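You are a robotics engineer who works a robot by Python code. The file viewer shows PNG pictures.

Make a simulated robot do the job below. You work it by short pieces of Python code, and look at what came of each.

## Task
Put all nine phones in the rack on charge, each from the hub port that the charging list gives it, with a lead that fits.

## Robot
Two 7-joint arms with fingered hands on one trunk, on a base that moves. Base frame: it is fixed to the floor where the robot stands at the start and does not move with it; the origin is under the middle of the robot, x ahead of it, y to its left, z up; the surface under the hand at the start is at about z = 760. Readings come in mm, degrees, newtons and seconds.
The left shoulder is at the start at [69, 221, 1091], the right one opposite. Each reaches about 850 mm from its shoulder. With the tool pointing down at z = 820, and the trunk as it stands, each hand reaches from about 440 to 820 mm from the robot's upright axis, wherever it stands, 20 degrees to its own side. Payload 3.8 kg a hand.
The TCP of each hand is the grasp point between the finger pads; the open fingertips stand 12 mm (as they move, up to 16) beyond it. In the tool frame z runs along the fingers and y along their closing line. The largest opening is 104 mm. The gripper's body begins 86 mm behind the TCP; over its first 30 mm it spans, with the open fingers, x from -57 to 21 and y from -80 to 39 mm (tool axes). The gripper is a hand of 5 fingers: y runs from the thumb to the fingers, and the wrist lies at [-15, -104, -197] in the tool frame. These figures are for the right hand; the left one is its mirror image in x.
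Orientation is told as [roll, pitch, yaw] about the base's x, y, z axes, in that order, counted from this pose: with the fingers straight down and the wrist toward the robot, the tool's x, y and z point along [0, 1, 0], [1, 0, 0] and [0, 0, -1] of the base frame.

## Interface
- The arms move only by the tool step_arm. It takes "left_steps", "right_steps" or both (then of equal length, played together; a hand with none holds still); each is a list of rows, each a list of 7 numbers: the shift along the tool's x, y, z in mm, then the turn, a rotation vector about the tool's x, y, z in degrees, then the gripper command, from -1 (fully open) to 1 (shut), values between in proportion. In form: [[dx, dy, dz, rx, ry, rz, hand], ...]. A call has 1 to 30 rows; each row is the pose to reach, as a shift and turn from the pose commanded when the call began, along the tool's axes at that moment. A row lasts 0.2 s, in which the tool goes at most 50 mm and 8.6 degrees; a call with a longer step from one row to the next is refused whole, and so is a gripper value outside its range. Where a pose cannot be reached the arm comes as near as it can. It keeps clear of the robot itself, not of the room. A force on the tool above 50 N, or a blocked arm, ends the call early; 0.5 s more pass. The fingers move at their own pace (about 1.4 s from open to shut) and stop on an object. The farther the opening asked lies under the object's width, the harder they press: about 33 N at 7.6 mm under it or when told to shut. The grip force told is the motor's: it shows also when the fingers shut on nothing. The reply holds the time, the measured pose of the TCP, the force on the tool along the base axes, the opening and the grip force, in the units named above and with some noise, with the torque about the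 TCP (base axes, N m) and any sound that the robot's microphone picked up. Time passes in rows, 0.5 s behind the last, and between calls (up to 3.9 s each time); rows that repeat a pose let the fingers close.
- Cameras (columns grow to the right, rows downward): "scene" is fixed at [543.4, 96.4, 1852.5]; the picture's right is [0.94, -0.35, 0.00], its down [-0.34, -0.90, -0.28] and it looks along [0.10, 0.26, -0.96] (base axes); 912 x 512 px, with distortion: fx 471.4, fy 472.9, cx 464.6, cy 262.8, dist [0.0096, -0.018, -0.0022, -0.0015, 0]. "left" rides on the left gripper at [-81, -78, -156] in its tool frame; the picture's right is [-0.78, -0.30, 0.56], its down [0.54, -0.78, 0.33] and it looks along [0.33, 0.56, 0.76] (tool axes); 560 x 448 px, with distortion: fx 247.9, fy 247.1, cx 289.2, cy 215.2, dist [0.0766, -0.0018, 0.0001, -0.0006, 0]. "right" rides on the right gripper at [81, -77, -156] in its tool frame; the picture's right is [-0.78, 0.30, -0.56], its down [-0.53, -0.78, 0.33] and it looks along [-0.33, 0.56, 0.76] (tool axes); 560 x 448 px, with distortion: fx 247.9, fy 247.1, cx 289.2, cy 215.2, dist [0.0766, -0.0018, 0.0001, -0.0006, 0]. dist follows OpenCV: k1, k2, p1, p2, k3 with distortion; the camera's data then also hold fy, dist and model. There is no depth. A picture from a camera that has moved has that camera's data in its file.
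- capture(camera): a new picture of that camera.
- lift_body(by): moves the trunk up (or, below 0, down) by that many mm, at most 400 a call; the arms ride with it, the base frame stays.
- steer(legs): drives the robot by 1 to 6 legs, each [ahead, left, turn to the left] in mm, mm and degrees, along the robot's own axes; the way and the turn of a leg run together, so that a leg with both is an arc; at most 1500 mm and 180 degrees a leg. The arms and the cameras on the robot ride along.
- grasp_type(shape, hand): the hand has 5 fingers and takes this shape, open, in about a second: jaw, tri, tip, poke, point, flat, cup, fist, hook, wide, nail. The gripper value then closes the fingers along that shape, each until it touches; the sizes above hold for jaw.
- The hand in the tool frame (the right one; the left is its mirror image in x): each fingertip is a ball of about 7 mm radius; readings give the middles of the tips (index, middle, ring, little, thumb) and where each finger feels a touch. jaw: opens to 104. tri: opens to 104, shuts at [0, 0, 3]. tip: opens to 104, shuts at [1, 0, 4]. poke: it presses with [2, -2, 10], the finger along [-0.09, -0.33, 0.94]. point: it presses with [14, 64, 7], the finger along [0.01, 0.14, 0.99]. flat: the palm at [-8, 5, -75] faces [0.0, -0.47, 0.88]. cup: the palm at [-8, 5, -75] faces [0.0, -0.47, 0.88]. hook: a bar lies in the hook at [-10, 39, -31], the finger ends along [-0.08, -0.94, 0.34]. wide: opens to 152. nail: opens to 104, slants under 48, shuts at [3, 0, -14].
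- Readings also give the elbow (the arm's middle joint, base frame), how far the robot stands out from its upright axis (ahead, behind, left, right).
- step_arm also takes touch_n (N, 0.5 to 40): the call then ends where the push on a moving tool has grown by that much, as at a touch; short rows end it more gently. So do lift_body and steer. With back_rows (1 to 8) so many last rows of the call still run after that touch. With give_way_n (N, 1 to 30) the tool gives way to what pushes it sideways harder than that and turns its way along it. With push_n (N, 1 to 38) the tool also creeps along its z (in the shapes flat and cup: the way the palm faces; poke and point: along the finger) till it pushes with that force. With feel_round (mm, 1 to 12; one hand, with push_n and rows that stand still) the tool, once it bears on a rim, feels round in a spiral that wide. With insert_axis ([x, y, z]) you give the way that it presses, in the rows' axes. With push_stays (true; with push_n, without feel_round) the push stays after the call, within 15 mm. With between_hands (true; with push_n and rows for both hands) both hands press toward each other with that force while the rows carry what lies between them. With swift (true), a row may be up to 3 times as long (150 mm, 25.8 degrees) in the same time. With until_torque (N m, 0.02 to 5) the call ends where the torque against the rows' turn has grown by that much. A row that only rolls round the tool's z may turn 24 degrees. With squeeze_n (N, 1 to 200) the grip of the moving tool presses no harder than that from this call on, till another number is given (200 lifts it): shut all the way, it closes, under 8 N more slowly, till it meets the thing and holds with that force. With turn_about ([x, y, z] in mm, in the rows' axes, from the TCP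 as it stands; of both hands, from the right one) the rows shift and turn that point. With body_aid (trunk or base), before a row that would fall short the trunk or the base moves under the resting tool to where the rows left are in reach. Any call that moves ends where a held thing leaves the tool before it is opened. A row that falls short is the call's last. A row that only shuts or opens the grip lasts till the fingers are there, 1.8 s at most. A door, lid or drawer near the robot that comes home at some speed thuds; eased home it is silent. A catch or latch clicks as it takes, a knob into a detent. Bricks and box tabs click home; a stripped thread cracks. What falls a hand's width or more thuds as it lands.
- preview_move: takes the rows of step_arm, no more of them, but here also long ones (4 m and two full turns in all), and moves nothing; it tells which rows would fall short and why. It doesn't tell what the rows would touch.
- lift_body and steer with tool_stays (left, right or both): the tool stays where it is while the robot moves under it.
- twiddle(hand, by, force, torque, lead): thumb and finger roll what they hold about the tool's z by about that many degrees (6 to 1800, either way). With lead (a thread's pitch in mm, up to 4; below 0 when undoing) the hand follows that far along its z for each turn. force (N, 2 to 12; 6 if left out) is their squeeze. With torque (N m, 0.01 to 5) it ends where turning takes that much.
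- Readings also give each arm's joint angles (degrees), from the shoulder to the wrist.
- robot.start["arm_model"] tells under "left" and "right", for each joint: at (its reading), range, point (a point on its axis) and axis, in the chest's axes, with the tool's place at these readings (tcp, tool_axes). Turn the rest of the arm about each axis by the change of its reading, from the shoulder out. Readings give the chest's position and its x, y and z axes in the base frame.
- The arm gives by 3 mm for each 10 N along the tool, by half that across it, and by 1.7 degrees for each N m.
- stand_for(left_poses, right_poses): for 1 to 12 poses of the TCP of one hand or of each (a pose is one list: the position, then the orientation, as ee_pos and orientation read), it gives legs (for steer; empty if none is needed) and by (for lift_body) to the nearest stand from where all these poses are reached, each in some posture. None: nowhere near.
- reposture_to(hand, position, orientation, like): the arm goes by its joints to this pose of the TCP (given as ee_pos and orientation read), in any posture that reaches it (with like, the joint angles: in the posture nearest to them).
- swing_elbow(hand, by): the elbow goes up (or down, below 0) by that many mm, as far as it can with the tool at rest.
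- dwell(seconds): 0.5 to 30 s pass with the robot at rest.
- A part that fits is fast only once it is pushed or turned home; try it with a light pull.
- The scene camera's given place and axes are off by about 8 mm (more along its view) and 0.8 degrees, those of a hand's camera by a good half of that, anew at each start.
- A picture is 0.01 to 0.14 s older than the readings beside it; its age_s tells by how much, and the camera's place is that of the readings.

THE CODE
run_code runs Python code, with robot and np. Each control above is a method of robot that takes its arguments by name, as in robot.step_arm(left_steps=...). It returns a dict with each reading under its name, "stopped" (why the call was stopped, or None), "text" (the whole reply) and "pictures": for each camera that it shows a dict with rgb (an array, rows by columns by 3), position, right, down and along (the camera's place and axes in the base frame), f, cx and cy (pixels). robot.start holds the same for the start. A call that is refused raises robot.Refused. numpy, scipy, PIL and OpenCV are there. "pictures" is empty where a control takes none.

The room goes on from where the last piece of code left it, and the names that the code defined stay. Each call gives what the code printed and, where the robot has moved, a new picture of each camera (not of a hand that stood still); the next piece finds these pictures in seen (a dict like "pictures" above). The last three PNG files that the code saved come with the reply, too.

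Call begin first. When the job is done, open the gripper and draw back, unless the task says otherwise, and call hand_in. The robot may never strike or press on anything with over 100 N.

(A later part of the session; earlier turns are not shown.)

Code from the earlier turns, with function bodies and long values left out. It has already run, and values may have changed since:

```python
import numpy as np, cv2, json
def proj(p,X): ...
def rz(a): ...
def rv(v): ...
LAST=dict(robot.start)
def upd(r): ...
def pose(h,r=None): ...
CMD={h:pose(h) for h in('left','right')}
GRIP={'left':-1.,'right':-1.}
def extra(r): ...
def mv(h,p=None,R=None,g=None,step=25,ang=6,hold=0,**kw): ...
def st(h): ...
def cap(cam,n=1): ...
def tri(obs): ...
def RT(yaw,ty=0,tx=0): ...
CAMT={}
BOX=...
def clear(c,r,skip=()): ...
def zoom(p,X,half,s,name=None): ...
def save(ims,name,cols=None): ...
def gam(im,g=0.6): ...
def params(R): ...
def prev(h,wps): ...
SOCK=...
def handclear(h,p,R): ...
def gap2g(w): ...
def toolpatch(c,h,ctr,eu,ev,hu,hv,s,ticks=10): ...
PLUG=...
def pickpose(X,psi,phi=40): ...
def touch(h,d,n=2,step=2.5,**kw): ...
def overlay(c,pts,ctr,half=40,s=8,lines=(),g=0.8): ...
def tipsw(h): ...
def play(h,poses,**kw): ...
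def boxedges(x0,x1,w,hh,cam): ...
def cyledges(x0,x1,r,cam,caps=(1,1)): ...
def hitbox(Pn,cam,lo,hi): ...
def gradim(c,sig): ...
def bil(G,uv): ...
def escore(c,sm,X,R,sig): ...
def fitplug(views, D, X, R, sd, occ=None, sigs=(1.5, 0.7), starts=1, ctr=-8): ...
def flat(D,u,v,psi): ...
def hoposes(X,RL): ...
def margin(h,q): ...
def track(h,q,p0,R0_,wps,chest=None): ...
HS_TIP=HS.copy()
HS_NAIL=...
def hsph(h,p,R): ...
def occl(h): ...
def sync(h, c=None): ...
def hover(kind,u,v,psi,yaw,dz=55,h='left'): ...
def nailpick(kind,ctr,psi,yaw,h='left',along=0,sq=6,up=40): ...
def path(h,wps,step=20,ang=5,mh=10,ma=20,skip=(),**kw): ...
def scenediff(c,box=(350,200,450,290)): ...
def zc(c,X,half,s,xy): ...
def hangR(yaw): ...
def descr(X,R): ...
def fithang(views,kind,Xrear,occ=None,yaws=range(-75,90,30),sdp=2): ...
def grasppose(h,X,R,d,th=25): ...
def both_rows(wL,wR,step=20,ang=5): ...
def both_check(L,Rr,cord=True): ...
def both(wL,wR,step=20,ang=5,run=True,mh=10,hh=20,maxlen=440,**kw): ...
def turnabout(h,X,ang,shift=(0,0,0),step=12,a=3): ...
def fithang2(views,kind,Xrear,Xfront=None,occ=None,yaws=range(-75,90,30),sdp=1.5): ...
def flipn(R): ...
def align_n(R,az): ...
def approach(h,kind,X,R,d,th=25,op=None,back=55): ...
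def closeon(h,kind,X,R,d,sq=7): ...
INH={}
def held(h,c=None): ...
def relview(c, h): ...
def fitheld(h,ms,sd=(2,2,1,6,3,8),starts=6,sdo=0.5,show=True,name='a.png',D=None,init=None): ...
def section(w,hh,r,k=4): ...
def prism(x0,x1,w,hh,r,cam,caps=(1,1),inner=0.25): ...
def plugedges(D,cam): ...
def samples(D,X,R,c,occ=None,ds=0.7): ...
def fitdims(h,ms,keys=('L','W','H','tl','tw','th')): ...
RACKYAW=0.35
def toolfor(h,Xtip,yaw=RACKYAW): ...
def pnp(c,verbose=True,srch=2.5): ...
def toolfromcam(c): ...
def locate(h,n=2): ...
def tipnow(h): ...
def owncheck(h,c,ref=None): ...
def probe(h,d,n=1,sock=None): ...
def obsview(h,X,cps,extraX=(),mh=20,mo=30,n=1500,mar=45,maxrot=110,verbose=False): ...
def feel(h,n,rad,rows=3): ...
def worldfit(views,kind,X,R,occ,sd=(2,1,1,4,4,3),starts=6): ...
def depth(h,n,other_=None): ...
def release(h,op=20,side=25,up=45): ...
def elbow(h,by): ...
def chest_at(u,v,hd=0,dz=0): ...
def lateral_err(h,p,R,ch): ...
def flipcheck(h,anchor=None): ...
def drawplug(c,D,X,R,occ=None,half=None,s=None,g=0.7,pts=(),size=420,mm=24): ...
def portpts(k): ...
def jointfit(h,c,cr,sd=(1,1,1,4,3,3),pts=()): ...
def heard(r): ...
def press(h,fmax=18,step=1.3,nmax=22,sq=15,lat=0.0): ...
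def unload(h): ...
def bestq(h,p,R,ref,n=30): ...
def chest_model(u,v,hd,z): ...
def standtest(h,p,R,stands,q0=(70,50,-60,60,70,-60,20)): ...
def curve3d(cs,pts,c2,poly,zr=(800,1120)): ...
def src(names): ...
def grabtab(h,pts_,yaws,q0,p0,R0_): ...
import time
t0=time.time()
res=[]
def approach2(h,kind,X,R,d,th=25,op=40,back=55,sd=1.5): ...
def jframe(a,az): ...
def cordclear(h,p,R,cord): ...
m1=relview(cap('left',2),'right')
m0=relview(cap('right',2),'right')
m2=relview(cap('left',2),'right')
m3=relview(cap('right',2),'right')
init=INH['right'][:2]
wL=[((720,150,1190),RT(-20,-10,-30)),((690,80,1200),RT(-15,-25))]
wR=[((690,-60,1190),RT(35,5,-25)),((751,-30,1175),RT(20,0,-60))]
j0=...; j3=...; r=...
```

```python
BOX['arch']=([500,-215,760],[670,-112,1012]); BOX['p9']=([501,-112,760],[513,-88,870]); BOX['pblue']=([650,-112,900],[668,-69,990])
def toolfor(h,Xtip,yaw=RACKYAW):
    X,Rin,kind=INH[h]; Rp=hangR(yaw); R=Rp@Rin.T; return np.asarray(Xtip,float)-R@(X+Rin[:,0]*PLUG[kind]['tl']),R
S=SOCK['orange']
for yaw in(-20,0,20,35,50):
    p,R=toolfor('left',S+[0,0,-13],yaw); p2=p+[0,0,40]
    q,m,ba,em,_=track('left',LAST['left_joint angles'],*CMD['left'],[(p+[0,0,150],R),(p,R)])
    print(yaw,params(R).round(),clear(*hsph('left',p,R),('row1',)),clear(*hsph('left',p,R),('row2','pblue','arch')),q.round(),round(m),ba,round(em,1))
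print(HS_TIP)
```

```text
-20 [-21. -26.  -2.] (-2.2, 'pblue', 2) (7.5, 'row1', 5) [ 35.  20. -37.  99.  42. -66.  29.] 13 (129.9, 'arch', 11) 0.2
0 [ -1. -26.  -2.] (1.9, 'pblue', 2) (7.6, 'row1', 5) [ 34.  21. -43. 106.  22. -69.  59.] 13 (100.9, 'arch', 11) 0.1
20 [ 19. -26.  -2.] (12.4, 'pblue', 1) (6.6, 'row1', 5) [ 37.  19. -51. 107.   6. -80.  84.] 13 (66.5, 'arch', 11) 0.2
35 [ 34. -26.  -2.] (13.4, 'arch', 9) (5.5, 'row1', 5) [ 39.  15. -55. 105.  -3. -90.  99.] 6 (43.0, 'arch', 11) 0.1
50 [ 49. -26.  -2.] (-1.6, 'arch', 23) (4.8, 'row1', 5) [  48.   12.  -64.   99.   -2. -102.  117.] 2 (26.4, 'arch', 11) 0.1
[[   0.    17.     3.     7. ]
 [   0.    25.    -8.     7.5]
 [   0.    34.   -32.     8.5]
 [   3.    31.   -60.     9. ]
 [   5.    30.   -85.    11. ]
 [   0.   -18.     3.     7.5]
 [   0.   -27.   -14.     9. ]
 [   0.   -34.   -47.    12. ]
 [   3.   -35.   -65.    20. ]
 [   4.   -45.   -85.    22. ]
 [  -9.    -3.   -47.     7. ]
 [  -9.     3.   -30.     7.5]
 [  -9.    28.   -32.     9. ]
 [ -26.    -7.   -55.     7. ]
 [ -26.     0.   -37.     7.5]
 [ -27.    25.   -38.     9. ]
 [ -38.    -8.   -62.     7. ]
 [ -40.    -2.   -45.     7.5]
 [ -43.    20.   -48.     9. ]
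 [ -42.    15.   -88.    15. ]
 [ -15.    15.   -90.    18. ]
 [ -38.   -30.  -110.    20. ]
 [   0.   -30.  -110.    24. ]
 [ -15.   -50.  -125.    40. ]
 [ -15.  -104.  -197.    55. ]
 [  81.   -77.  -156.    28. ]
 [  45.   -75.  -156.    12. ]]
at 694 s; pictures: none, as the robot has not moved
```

```python
YJ=18
p,R=toolfor('left',S+[0,0,14],YJ)
wL=[((660,40,1150),RT(-20,-20)),(p+[0,10,110],R),(p+[0,0,30],R)]
wR=[((650,-160,1200),RT(20,10,-25)),((550,-280,1220),RT(15,15)),((530,-280,1180),RT(15,15))]
r=both(wL,wR,step=20)
if r is not None:
    r=mv('left',p,R,step=8,hold=1)
    c=locate('left'); st('left'); st('right'); print('tip-sock',tipnow('left')-S)
    i1=owncheck('left',c)
    save([i1,overlay(c,[S,tipnow('left')],S,35,6)],'a.png')
```

```text
pnp ['red', 'green', 'pink', 'purple'] [-1.16 -0.19 -0.1   0.04 -0.    0.06] rms 0.06
left p [607.4 -76.1 929.4] F [-0.07 -0.19 -0.7 ] gap 1.8 gf 3.2 tips [-0.5, 7.4, 4.2] [-0.2, -9.7, 2.5] q [39, 20, -50, 110, 9, -82, 82] elb [302. 239. 987.]
right p [ 531.03 -278.4  1179.5 ] F [-0.63  0.33 -0.7 ] gap 0.0 gf 7.4 tips [1.2, 7.2, 5.4] [0.1, -10.9, 2.7] q [92, 75, -58, 118, 97, -77, 34] elb [ 218. -556. 1220.]
tip-sock [-1.59  0.22 13.75]
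own view shift [-0.01  0.31 -0.32  0.    0.    0.  ] 1.09
at 701 s; pictures: scene, right, left, a.png
```

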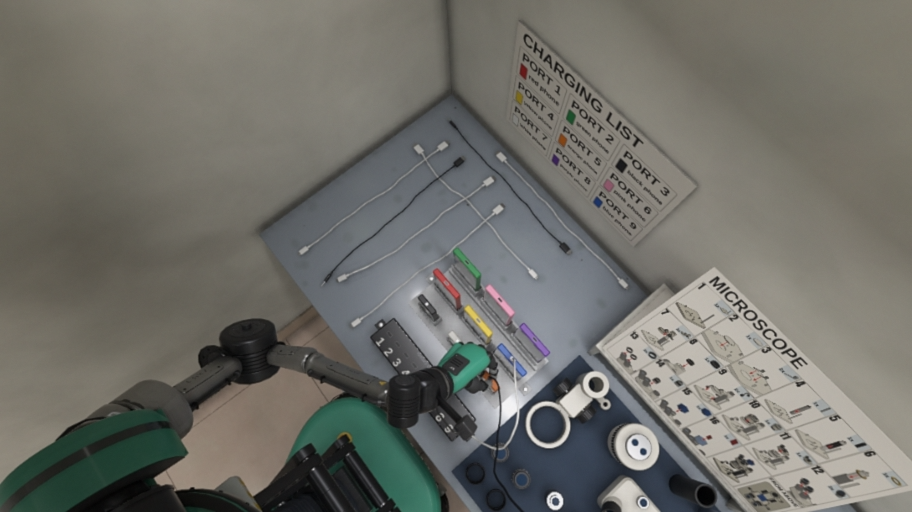

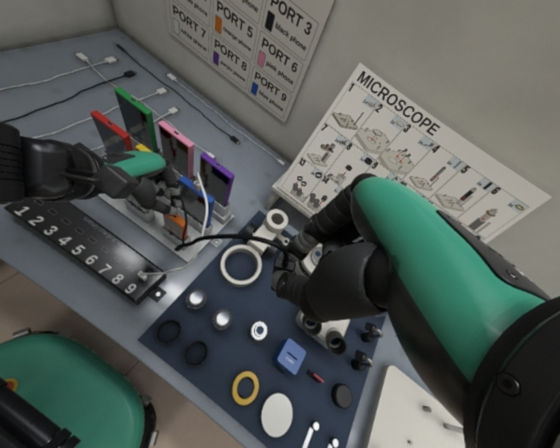

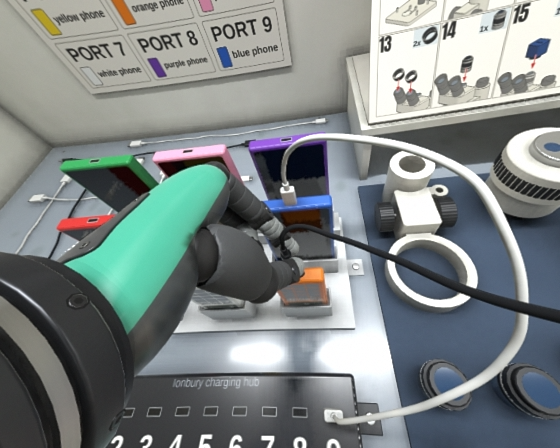

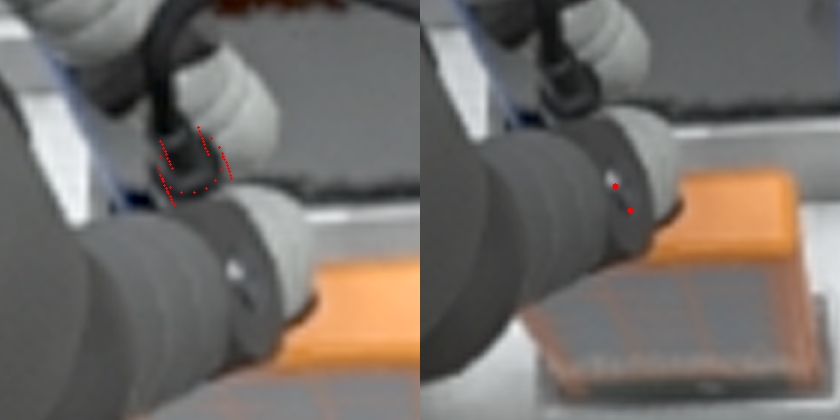

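```python
j4=relview(cap('left',3),'left'); cr=cap('right',3)
X,Rin,_=INH['left']; ctr=X-Rin[:,0]*20
save([gam(zoom(m,ctr,18,12),0.5) for m in(j0,j3,j4)],'a.png')
save([overlay(cr,[S,tipnow('left')],S+[0,0,15],25,14,g=0.6)],'b.png'); st('left')
```

```text
left p [607.4 -76.1 929.4] F [-0.07 -0.19 -0.7 ] gap 1.8 gf 3.2 tips [-0.5, 7.4, 4.2] [-0.2, -9.7, 2.5] q [39, 20, -50, 110, 9, -82, 82] elb [302. 239. 987.]
at 701 s; pictures: a.png, b.png
```

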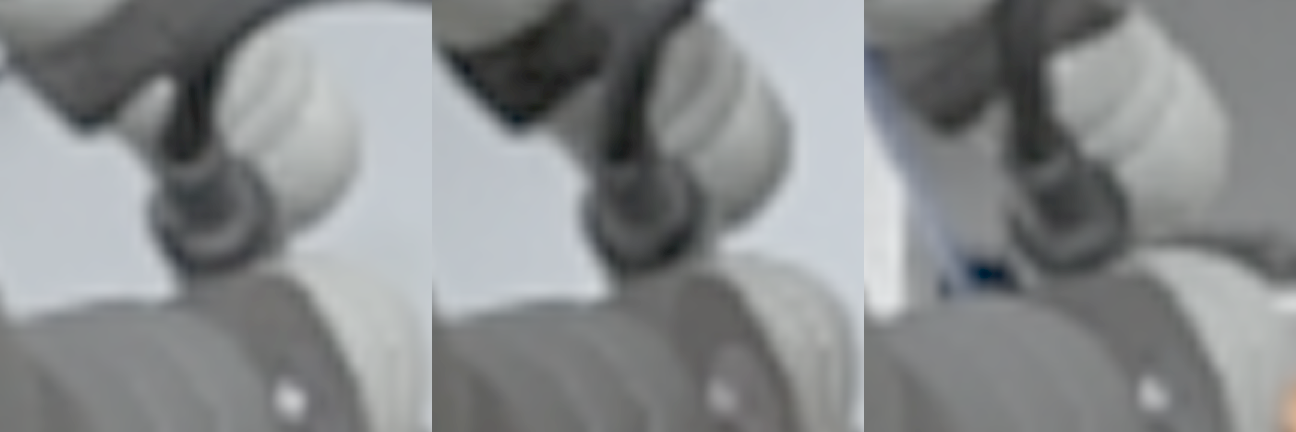

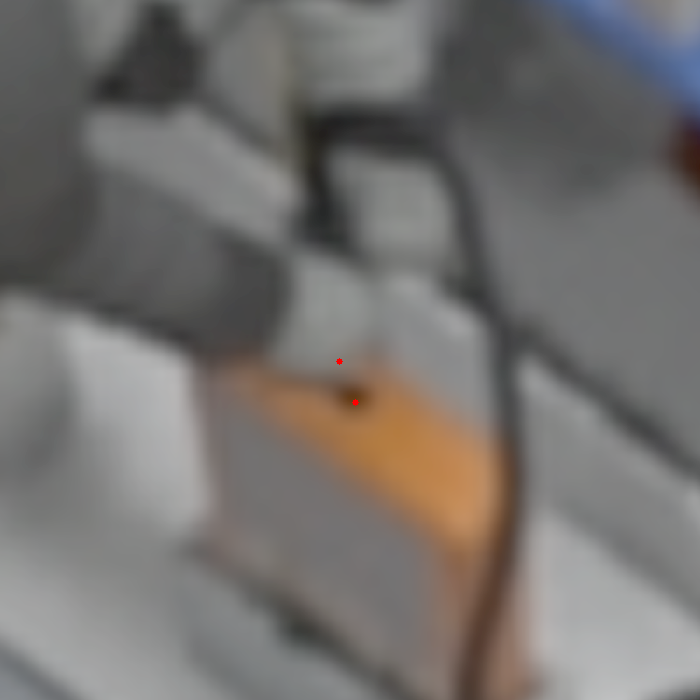

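```python
T=S+[0,0,12]
cps=[T+d*np.array([-np.cos(np.radians(el))*np.cos(np.radians(az)),-np.cos(np.radians(el))*np.sin(np.radians(az)),np.sin(np.radians(el))]) for d in(190,240) for el in(15,30) for az in(10,30,50)]
t0=time.time(); res=obsview('right',T,cps,mh=15,mo=20,n=500,maxrot=120,verbose=True); print(time.time()-t0)
for a,p,R,q in res[:12]: print(round(a),p.round(),params(R).round(),q.round(),(p+R@CAMT['right'][0]).round(),round(margin('right',q)))
```

```text
Traceback (most recent call last):
  File "code156", line 3, in <module>
    t0=time.time(); res=obsview('right',T,cps,mh=15,mo=20,n=500,maxrot=120,verbose=True); print(time.time()-t0)
                        ~~~~~~~^^^^^^^^^^^^^^^^^^^^^^^^^^^^^^^^^^^^^^^^^^^^^^^^^^^^^^^^^
  File "code85", line 3, in obsview
    out=[];Rc=CMD[h][1]; oc,orad=other(h); X=np.asarray(X,float); t,Rm=CAMT[h]
                                 ~~~~~^^^
  File "code35", line 5, in other
    o='left' if h=='right' else 'right'; p,R=CMD[o]; c,r=hsph(o,p,R); c2,r2=armsph(fk(o,LAST[o+'_joint angles'])[2]); return np.r_[c,c2],np.r_[r,r2]
                                                                                                                             ~~~~~^^^^^^
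ValueError: all the input arrays must have same number of dimensions, but the array at index 0 has 2 dimension(s) and the array at index 1 has 1 dimension(s)
at 701 s; pictures: none, as the robot has not moved
```

```python
T=rz(-19.7); print(pose('left')[0],pose('right')[0],'expected 607.4 -76.1 929.4 / 531.03 -278.4')
import types
def gnames(code):
    s=set(code.co_names)
    for c_ in code.co_consts:
        if isinstance(c_,types.CodeType): s|=gnames(c_)
    return s
G_=globals(); used=set()
for n_,f_ in list(G_.items()):
    if isinstance(f_,types.FunctionType) and f_.__globals__ is G_: used|=gnames(f_.__code__)
print(sorted(n_ for n_ in used if n_ in G_ and not isinstance(G_[n_],(types.FunctionType,types.ModuleType,type))))
```

```text
[607.4 -76.1 929.4] [ 531.03 -278.4  1179.5 ] expected 607.4 -76.1 929.4 / 531.03 -278.4
['AM', 'BOX', 'CAMT', 'CMD', 'CORR', 'DG', 'GRIP', 'HS_NAIL', 'HS_TIP', 'INH', 'LAST', 'M_HO', 'NP', 'P', 'PICS', 'PIN', 'PLUG', 'PORT', 'R0', 'SB', 'SOCK', 'T', 'TP', 'USED', 'V', 'ZT', 'c_', 'rng', 'robot', 's', 'x']
at 701 s; pictures: none, as the robot has not moved
```

```python
Tg=S+[0,0,12]
cps=[Tg+d*np.array([-np.cos(np.radians(el))*np.cos(np.radians(az)),-np.cos(np.radians(el))*np.sin(np.radians(az)),np.sin(np.radians(el))]) for d in(190,240) for el in(15,30) for az in(10,30,50)]
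t0=time.time(); res=obsview('right',Tg,cps,mh=15,mo=20,n=500,maxrot=120,verbose=True); print(time.time()-t0)
for a,p,R,q in res[:14]: print(round(a),p.round(),params(R).round(),q.round(),(p+R@CAMT['right'][0]).round(),round(margin('right',q)))
```

```text
geom 57
1.9844355583190918
33 [ 565. -263.  914.] [  8. -10. -20.] [ 61.  70. -83. 131.   7. -59.  71.] [ 427. -180. 1018.] 13
59 [446. -79. 834.] [-46.  42.  24.] [ 44.  53. -87. 132.   3. -61. 144.] [ 403. -112. 1018.] 12
68 [464.   1. 876.] [-53.  66.  44.] [ 24.  46. -68. 122. -12. -30. 146.] [ 403. -112. 1018.] 22
73 [ 432. -106.  829.] [-63.  34.  24.] [ 47.  49. -91. 134.   6. -83. 157.] [ 403. -112. 1018.] 10
73 [499.  35. 943.] [ 72.  81. -75.] [ 10.  29. -47. 109.   5.   3. 100.] [ 403. -112. 1018.] 35
78 [468.   0. 877.] [-77.  62.  59.] [ 24.  44. -71. 124. -18. -40. 160.] [ 403. -112. 1018.] 12
79 [450.  52. 904.] [ 117.   79. -110.] [ 30.  36. -78.  99.  48.  28.  70.] [ 379. -117.  960.] 45
82 [498.  29. 924.] [ 101.   71. -109.] [  5.  21. -44.  98.  11.  24.  84.] [ 379. -117.  960.] 44
82 [467.  17. 892.] [-88.  63.  73.] [ 19.  40. -65. 122. -20. -33. 161.] [ 403. -112. 1018.] 11
85 [465.  18. 892.] [-92.  61.  76.] [ 18.  40. -65. 123. -20. -35. 163.] [ 403. -112. 1018.] 9
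86 [ 461. -128.  836.] [-75.  41.  16.] [ 42.  42. -89. 130.  -6. -98. 168.] [ 403. -112. 1018.] 4
87 [453. -97. 834.] [-80.  41.  28.] [ 40.  42. -86. 130.  -4. -89. 169.] [ 403. -112. 1018.] 3
87 [482.  40. 934.] [-118.   74.  109.] [  3.  26. -47. 115. -20. -11. 142.] [ 403. -112. 1018.] 29
88 [485.  47. 951.] [-140.   77.  133.] [  2.  23. -44. 112.  -7.  -3. 124.] [ 403. -112. 1018.] 32
at 701 s; pictures: none, as the robot has not moved
```

```python
X,Rin,k_=INH['left']; J_meas=(X.copy(),Rin.copy())
piv=X-Rin[:,0]*13
for sg in(1,-1):
    Rn=rv(Rin[:,2]*4.5*sg)@Rin; Xn=piv+Rn[:,0]*13
    print(sg,proj(j4,Xn-Rn[:,0]*28.3)-proj(j4,X-Rin[:,0]*28.3),Rn[:,0])
    if (proj(j4,Xn-Rn[:,0]*28.3)-proj(j4,X-Rin[:,0]*28.3))[0]<0: new=(Xn,Rn,'J')
INH['left']=new
p,R=toolfor('left',S+[0,0,5],YJ); r=mv('left',p,R,step=4,hold=1)
c=locate('left'); e=tipnow('left')-S; print('tip-sock',e)
r=mv('left',CMD['left'][0]-[e[0],e[1],0],step=2,hold=1)
r=touch('left',[0,0,-12],1.5,1.0); print(r['stopped'],extra(r)); st('left'); print('tip-sock',tipnow('left')-S)
c=cap('left',2); j5=relview(c,'left'); save([gam(zoom(m,ctr,24,9),0.5) for m in(j4,j5)],'a.png')
```

```text
1 [ 1.53 -0.52] [ 0.5  -0.03  0.86]
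-1 [-1.51  0.58] [ 0.36 -0.03  0.93]
pnp ['red', 'pink'] [-0.28 -0.05 -0.13  0.02 -0.    0.02] rms 0.03
tip-sock [-0.24 -0.33  5.44]
stopped in row 8 (left hand): the force on the tool changed by as much as was asked; the commanded pose now lies on the row's line, as far along as the tool got left joints allow a turn about the tool's z of: [230.0, -50.0] | stopped in row 8 (left hand): the force on the tool changed by as much as was asked; the commanded pose now lies on the row's line, as far along as the tool got
left p [610.23 -77.97 915.4 ] F [ 0.71 -0.68  1.1 ] gap 1.8 gf 2.4 tips [-0.5, 7.4, 4.2] [-0.2, -9.7, 2.5] q [41, 18, -52, 106, 8, -85, 80] elb [308. 230. 989.]
tip-sock [ 1.71 -0.66  0.05]
at 704 s; pictures: scene, left, a.png
```

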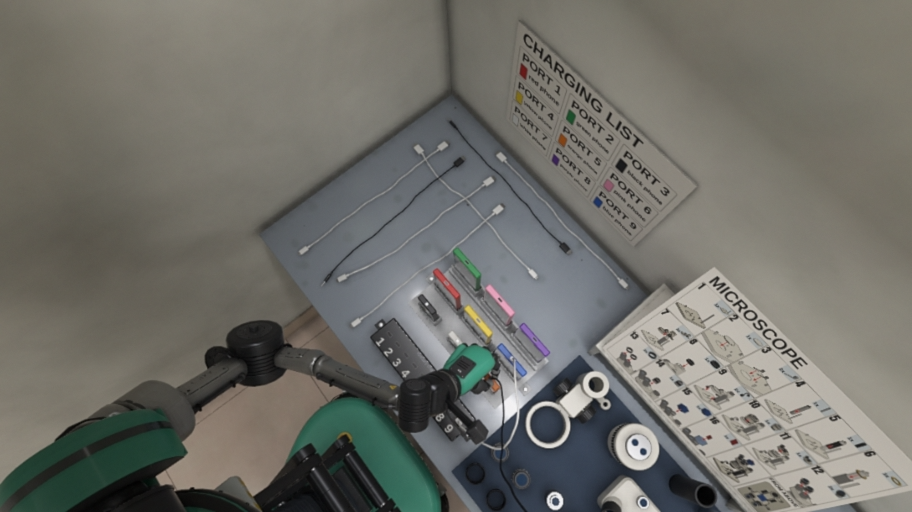

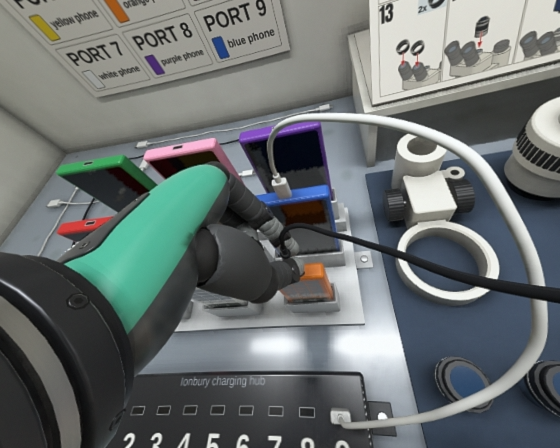

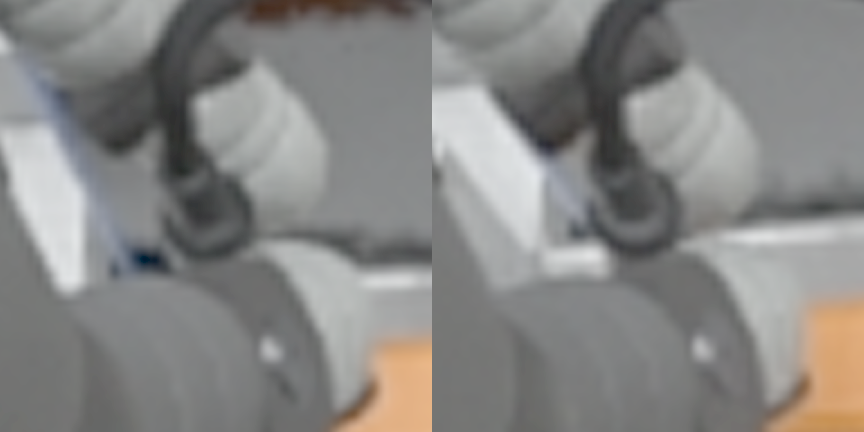

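```python
p,R=CMD['left']; r=mv('left',p+[0,0,40],step=8)
wL=[((570,0,980),RT(0,-15)),((540,70,950),RT(-10,-20))]
wR=[((560,-150,1300),RT(40,-15)),((575,50,1330),RT(70,-55))]
r=both(wL,wR,step=20); st('left'); st('right')
```

```text
STOP stopped in row 21 (left hand): the held thing left the tool; the commanded pose is now the measured one left joints allow a turn about the tool's z of: [210.0, -120.0] | right joints allow a turn about the tool's z of: [120.0, -90.0] | stopped in row 21 (left hand): the held thing left the tool; the commanded pose is now the measured one
left p [541.78  71.98 949.4 ] F [-0.12  0.26  0.3 ] gap 0.0 gf 4.4 tips [-1.7, 1.8, 4.2] [-0.3, -8.9, 2.6] q [25, 51, -27, 126, 50, -69, 44] elb [ 222.  383. 1032.]
right p [ 574.03   49.92 1328.3 ] F [ 0.16 -1.33 -0.6 ] gap 0.0 gf 7.0 tips [1.2, 7.2, 5.4] [0.1, -10.9, 2.7] q [121, 10, -73, 95, 61, -81, -2] elb [ 382. -302. 1341.]
at 711 s; pictures: scene, right, left
```

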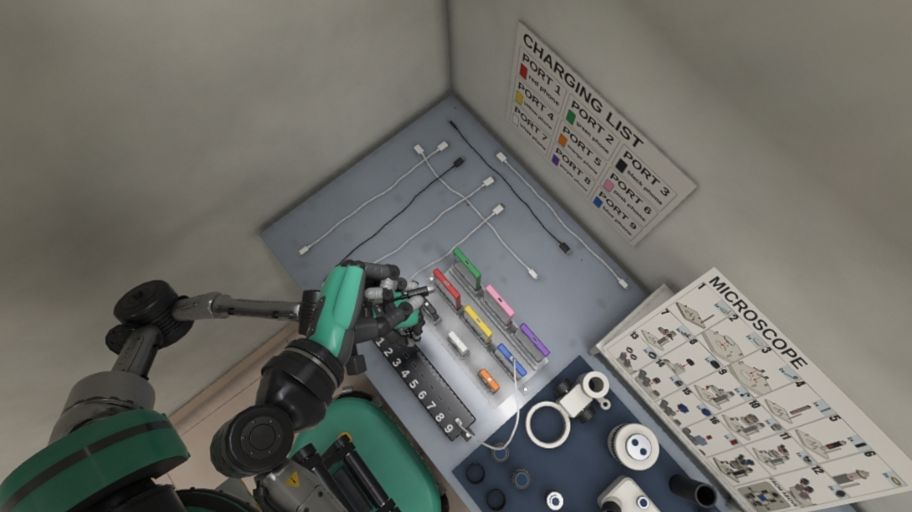

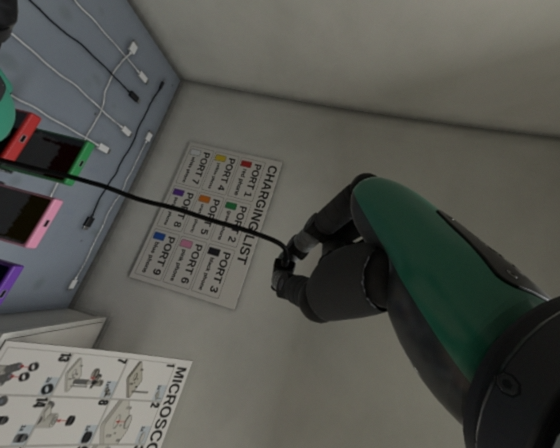

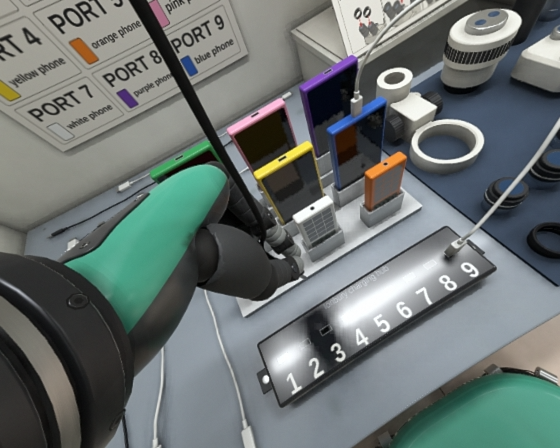

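```python
mv('left',g=gap2g(45),hold=3)
p,R=CMD['left']; r=path('left',[(p+[10,85,30],RT(-10,-22))],step=10)
upd(robot.grasp_type(shape='tri',hand='left')); GRIP['left']=-1
for gp in(40,20,8):
    mv('left',g=gap2g(gp),hold=3); print(gp,LAST['left_finger_gap'],LAST['left_fingertips'])
mv('left',g=gap2g(40),hold=3)
v1=cap('left',2); st('left')
```

```text
40 40.1 [[-9.3, 27.4, 4.3], [9.1, 27.8, 4.0], [25.2, -7.0, -54.9], [35.9, -7.7, -61.3], [-0.1, -28.7, 2.8]]
20 19.7 [[-9.1, 16.4, 4.3], [9.2, 17.1, 3.4], [25.2, -7.0, -54.9], [36.9, -7.9, -60.9], [-0.8, -18.2, 2.5]]
8 9.8 [[-8.0, 11.1, 4.4], [9.1, 11.2, 3.2], [25.2, -7.0, -54.9], [36.4, -7.9, -61.8], [-0.4, -12.8, 3.5]]
left p [550.88 156.14 978.8 ] F [ 0.98 -0.24 -1.  ] gap 41.5 gf 0.0 tips [-8.5, 27.0, 4.3] [-0.8, -27.4, 3.8] q [18, 63, -12, 122, 70, -63, 33] elb [ 188.  423. 1079.]
at 723 s; pictures: scene, left
```

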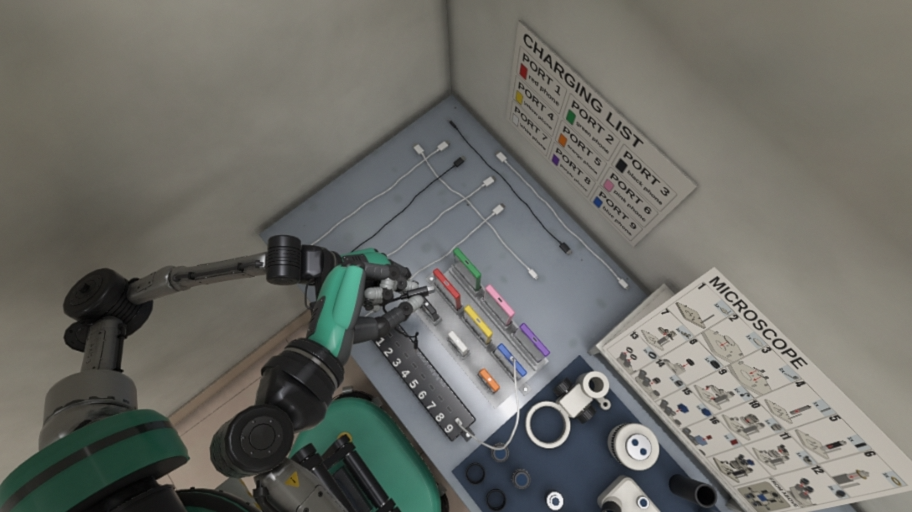

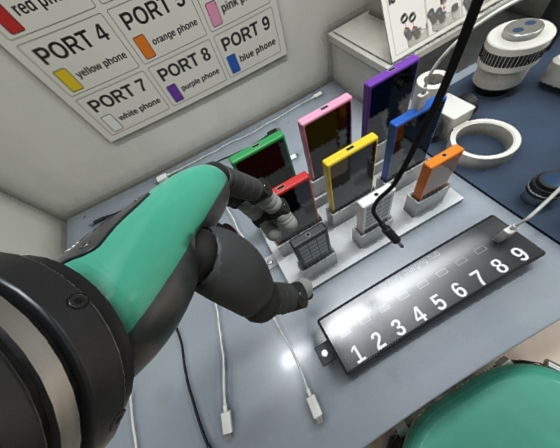

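```python
cs=cap('scene',2)
X0,e=tri([(v1,(391,235)),(cs,(416,341))]); print(X0,e)
r=path('left',[(X0+[5,75,25],RT(-25,15,-25))],step=20)
v2=cap('left',2)
save([gam(zoom(v,X0,40,7),0.7) for v in(v1,v2)],'a.png')
```

```text
[539.01  66.96 935.83] [3.6, 1.6]
at 726 s; pictures: scene, left, a.png
```

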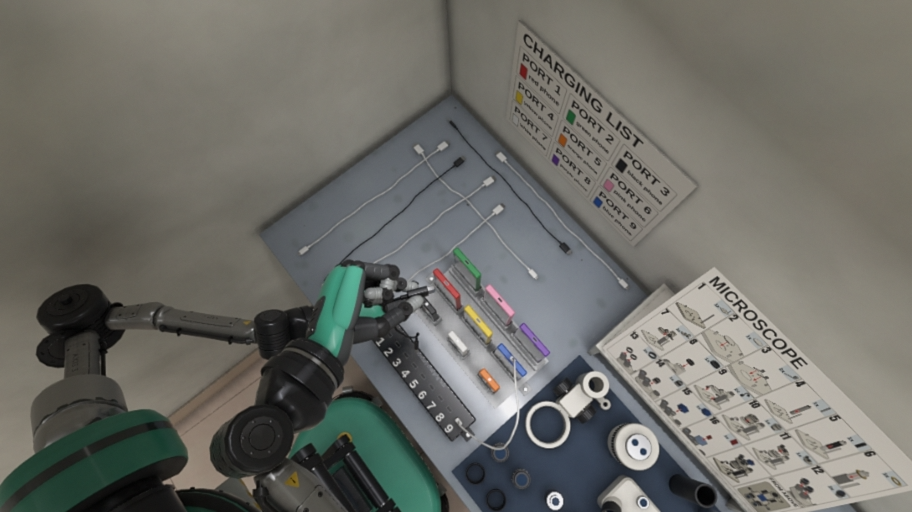

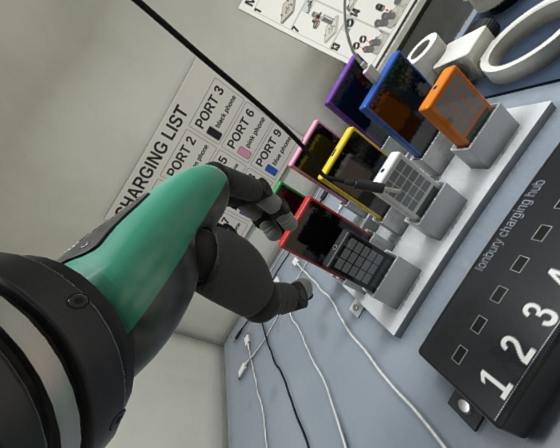

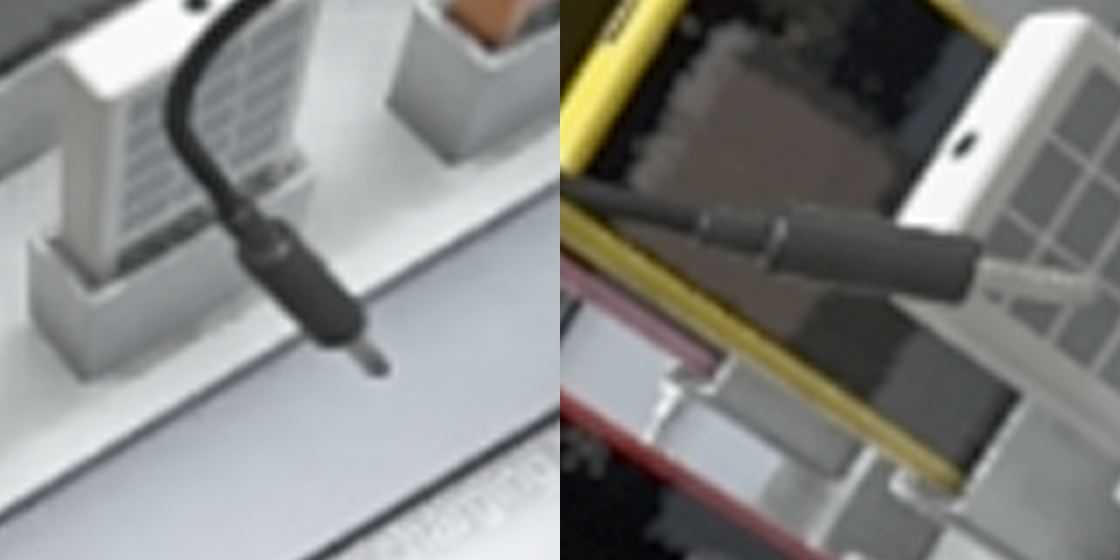

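```python
HS_TRI=HS_TIP.copy(); HS_TRI[0:2,0]=8.7; HS_TRI[2,0]=7; HS_TRI[10]=[-9,17,3,7]; HS_TRI[11]=[-9,25,-8,7.5]; HS_TRI[12]=[-10,34,-32,9]
def hsph(h,p,R):
    H={'nail':HS_NAIL,'tri':HS_TRI}.get(LAST[h+'_shape'],HS_TIP)
    c=H[:,:3].copy()
    if h=='left': c[:,0]*=-1
    return c@R.T+p,H[:,3]
def tipsw(h):
    p,R=pose(h); t=np.array(LAST[h+'_fingertips'])
    if LAST[h+'_shape']=='tri': t[0]=(t[0]+t[1])/2
    return p+t[[0,4]]@R.T
Xr,e=tri([(v1,zc(v1,X0,40,7,(265,245))),(v2,zc(v2,X0,40,7,(786-560,240)))]); print(Xr,e)
Xf,e=tri([(v1,zc(v1,X0,40,7,(341,325))),(v2,zc(v2,X0,40,7,(968-560,270)))]); print(Xf,e,np.linalg.norm(Xf-Xr))
XJ,RJ=fithang2([v1,v2],'J',Xr,Xf)
save([drawplug(v,PLUG['J'],XJ,RJ) for v in(v1,v2)],'b.png')
for az in(-45,-30,-15):
  for th in(20,10):
    R=jframe(RJ[:,0],az); pg,Rg=grasppose('left',XJ,R,12,th); pre=pg+R[:,1]*55+[0,0,8]
    q,m,ba,em,_=track('left',LAST['left_joint angles'],*CMD['left'],[(pre,Rg),(pg,Rg)])
    print(az,th,params(Rg).round(),q.round(),round(m),round(em,1),ba,clear(*hsph('left',pre,Rg)),clear(*hsph('left',pg,Rg)))
```

```text
[541.93  66.93 942.35] [1.0, 1.1]
[532.81  60.24 926.3 ] [0.9, 1.1] 19.639790900521717
[(400, ' yaw -6.8'), (398, ' yaw -5.8'), (395, ' yaw -5.8')]
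front [532.9  60.3 926.3] axis [-0.51 -0.37 -0.78] yaw -7.1
-45 20 [-41. -58.   8.] [ 42.  39. -35.  77. 112. -84.  -9.] 10 0.1 (55.7, 'lwall', 12) (-15.0, 'row2', 19) (22.6, 'row2', 19)
-45 10 [-44. -48.   7.] [ 43.  42. -36.  85. 105. -81.  -8.] 10 0.2 (56.4, 'lwall', 12) (-1.9, 'row2', 19) (35.8, 'row2', 19)
-30 20 [-21. -55.  21.] [ 38.  43. -33.  86. 105. -78.   6.] 9 0.1 (57.3, 'lwall', 12) (2.5, 'row2', 19) (27.5, 'row1', 18)
-30 10 [-26. -46.  17.] [ 40.  44. -34.  91.  98. -78.   7.] 9 0.2 (58.1, 'lwall', 12) (7.4, 'row2', 19) (38.7, 'row1', 18)
-15 20 [ -3. -50.  31.] [ 35.  45. -30.  94.  96. -75.  22.] 8 0.1 (59.4, 'lwall', 12) (8.0, 'row1', 18) (30.5, 'row1', 18)
-15 10 [-10. -41.  26.] [ 38.  44. -31.  97.  88. -79.  24.] 8 0.1 (60.3, 'lwall', 12) (18.3, 'row1', 18) (40.2, 'row1', 18)
at 726 s; pictures: b.png
```

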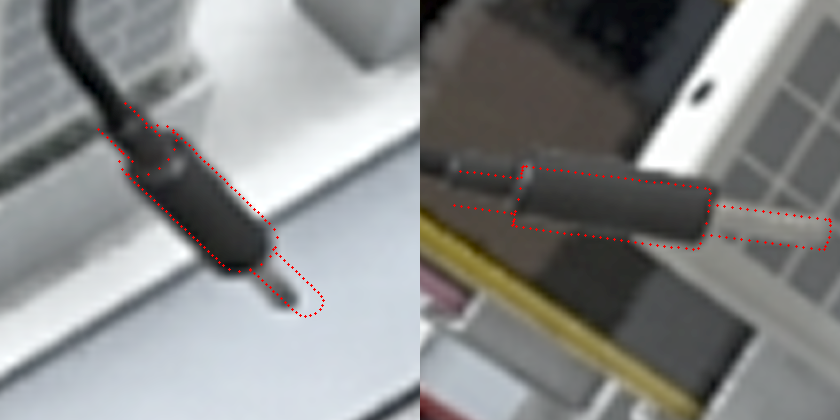

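```python
sh=np.array([-20,70,25.])
pl,Rl=CMD['left']; pr,Rr_=CMD['right']
r=both([(pl+sh,Rl)],[(pr+sh,Rr_)],step=12,maxlen=600); upd(robot.dwell(seconds=3)); X0=(Xr+Xf)/2+sh
v2=cap('left',2)
r=path('left',[(X0+[15,65,45],RT(-20,-45,15))],step=20)
v1=cap('left',2)
save([gam(zoom(v,X0,40,7),0.7) for v in(v1,v2)],'a.png')
```

```text
at 735 s; pictures: scene, right, left, a.png
```

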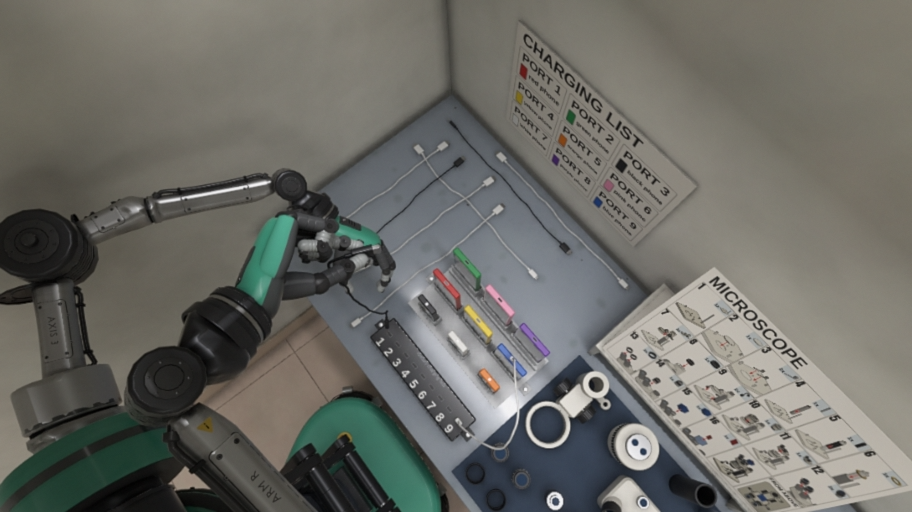

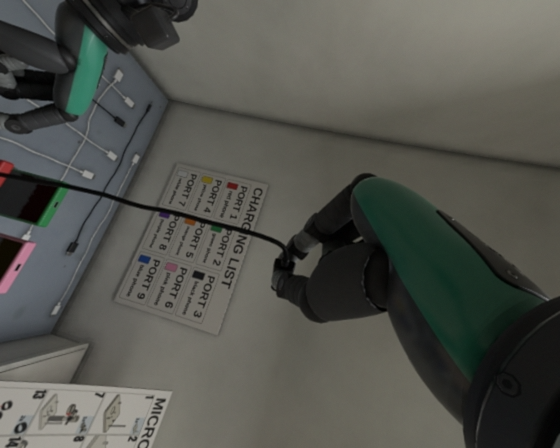

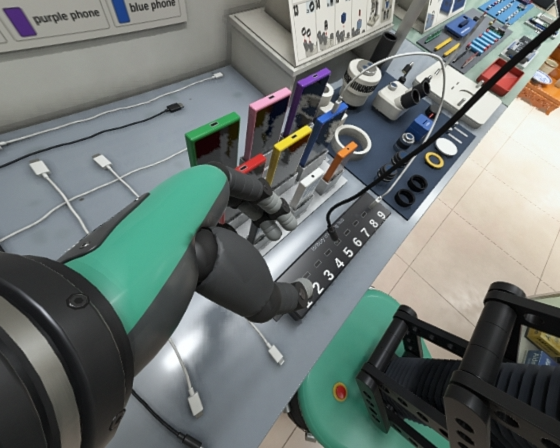

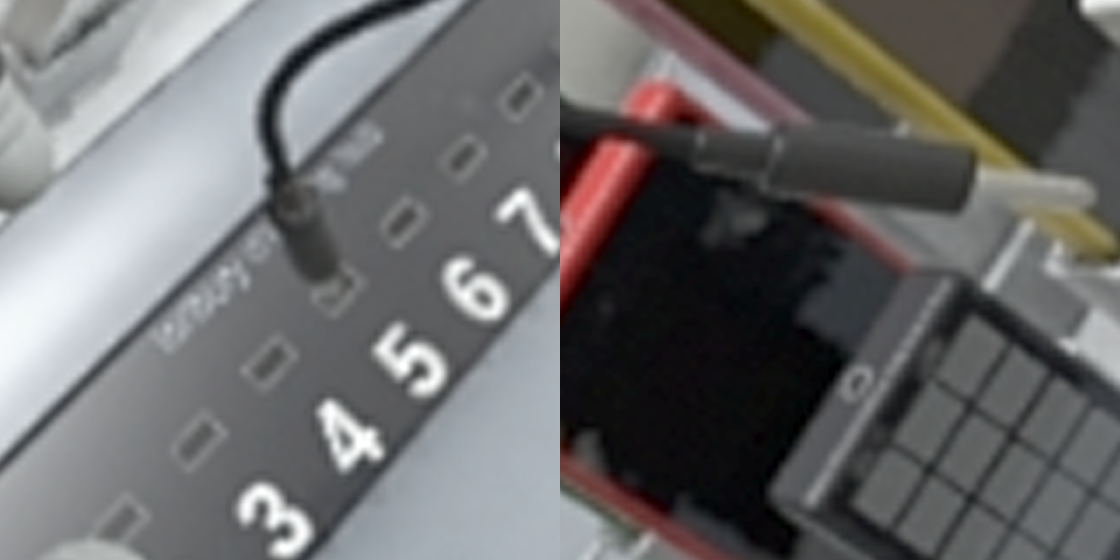

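```python
Xr,e=tri([(v1,zc(v1,X0,40,7,(296,208))),(v2,zc(v2,X0,40,7,(780-560,163)))]); print(Xr,e)
Xf,e=tri([(v1,zc(v1,X0,40,7,(318,268))),(v2,zc(v2,X0,40,7,(968-560,181)))]); print(Xf,e,np.linalg.norm(Xf-Xr))
XJ,RJ=fithang2([v1,v2],'J',Xr,Xf,sdp=0.7)
i0=[drawplug(v,PLUG['J'],XJ,RJ) for v in(v1,v2)]
RJ=jframe(RJ[:,0],-28)
def approachJ(h,X,R,d=12,th=15,op=40,back=55):
    D=PLUG['J']; pg,Rg=grasppose(h,X,R,d,th); sg=-1 if h=='right' else 1
    print('grasp',pg,params(Rg)); mv(h,g=gap2g(op))
    r=path(h,[(pg+sg*R[:,1]*back+[0,0,8],Rg)],ma=15)
    if r is None: return None
    r=path(h,[(pg,Rg)],step=8,ma=15)
    if r is None: return None
    c2=cap(h,3); oc=occl(h); sync(h,c2)
    X2,R2,x,s_=fitplug([c2],D,X,R,[0.3,1.5,1.0,0,0,0],oc,(2,1.2,0.7),starts=3); print('in',x,round(s_,2))
    print('tips in plug frame',((tipsw(h)-X2)@R2).round(1).tolist()); st(h)
    return X2,R2,drawplug(c2,D,X2,R2,oc,pts=tipsw(h))
o=approachJ('left',XJ,RJ)
if o: XJ,RJ,im=o; save(i0+[im],'a.png')
```

```text
[523.13 126.87 969.32] [1.6, 2.1]
[514.74 119.62 952.36] [2.4, 3.5] 20.263870408598102
[(267, ' yaw -6.3'), (259, ' yaw -3.4'), (256, ' yaw -3.3')]
front [515.6 118.3 953.2] axis [-0.51 -0.47 -0.72] yaw -9.2
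grasp [523.9  125.85 963.52] [-21.89 -56.79  17.7 ]
NOT MOVED (41.9, 'row1', 15) (62.2, 'lwall', 12) 35.4 left hand would fall short: row 1 (row 1: joint 1, 5 at its end (1 is at the shoulder); short by 34.0 mm and 6.0 degrees; another posture of the arm reaches the last pose; with body_aid the robot looks for a place from which the rows are in reach)
left fingert
at 735 s; pictures: scene
```

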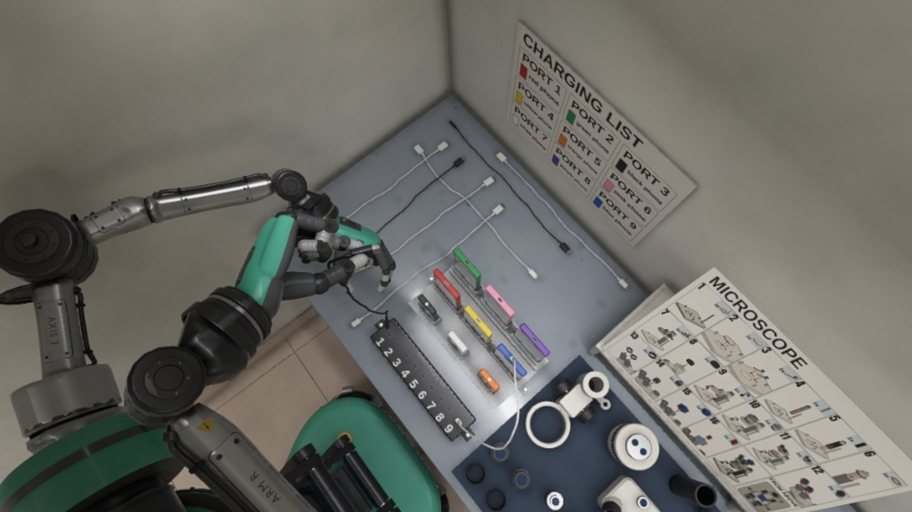

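```python
st('left')
p,R=CMD['left']; r=path('left',[(p+[0,90,10],RT(-15,-25,5))],step=20)
st('left'); print(prev('left',[(p+[0,90,10],RT(-15,-25,5))])[:200])
```

```text
left p [ 530.73  197.77 1003.9 ] F [ 0.5  -0.07 -0.2 ] gap 41.5 gf 0.1 tips [-8.5, 27.0, 4.3] [-0.8, -27.4, 3.8] q [-53, 109, 41, 94, 152, -58, -18] elb [ 238.  435. 1249.]
left p [ 530.79  287.82 1013.7 ] F [0.08 0.82 0.7 ] gap 41.5 gf 0.1 tips [-8.5, 27.0, 4.3] [-0.8, -27.4, 3.8] q [-34, 87, 38, 105, 114, -58, -1] elb [ 147.  458. 1195.]
every row is in reach
left fingertips at the last pose, as now bent (base frame): [[431.0, 442.0, 1012.0], [431.0, 459.0, 1005.0], [398.0, 496.0, 1054.0], [396.0, 509.0, 1055.0], [376.0, 448.0, 1013.0
at 737 s; pictures: scene, left
```

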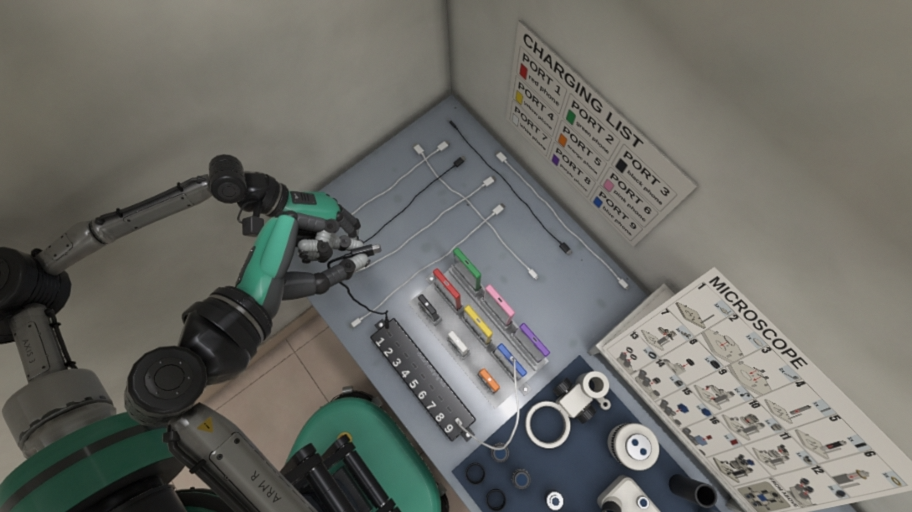

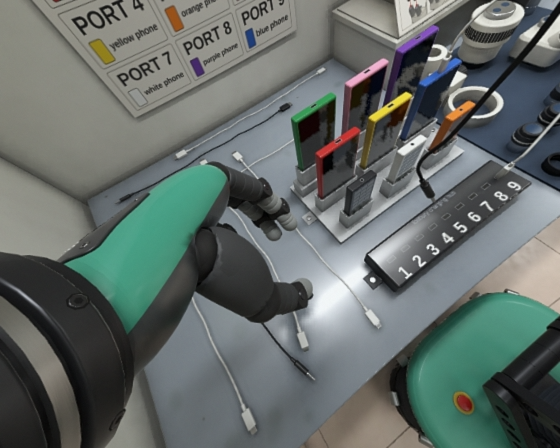

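```python
elbow('left',-130)
X0=np.array([519,123,961.])
r=path('left',[(X0+[15,80,25],RT(-25,10,-20))],step=20); v2=cap('left',2)
r=path('left',[(X0+[10,70,45],RT(-10,-25,5))],step=20); v1=cap('left',2); st('left')
save([gam(zoom(v,X0,40,7),0.7) for v in(v1,v2)],'a.png')
```

```text
None
left p [ 530.47  287.83 1013.4 ] F [0.14 0.69 0.4 ] gap 41.5 gf 0.0 tips [-8.5, 27.0, 4.3] [-0.8, -27.4, 3.8] q [10, 61, 14, 105, 90, -82, 4] elb [ 169.  424. 1072.]
left p [ 528.84  193.98 1004.8 ] F [-0.51 -0.24 -0.3 ] gap 41.5 gf 0.0 tips [-8.5, 27.0, 4.3] [-0.8, -27.4, 3.8] q [13, 53, 6, 120, 75, -82, 23] elb [ 181.  398. 1040.]
at 743 s; pictures: scene, left, a.png
```

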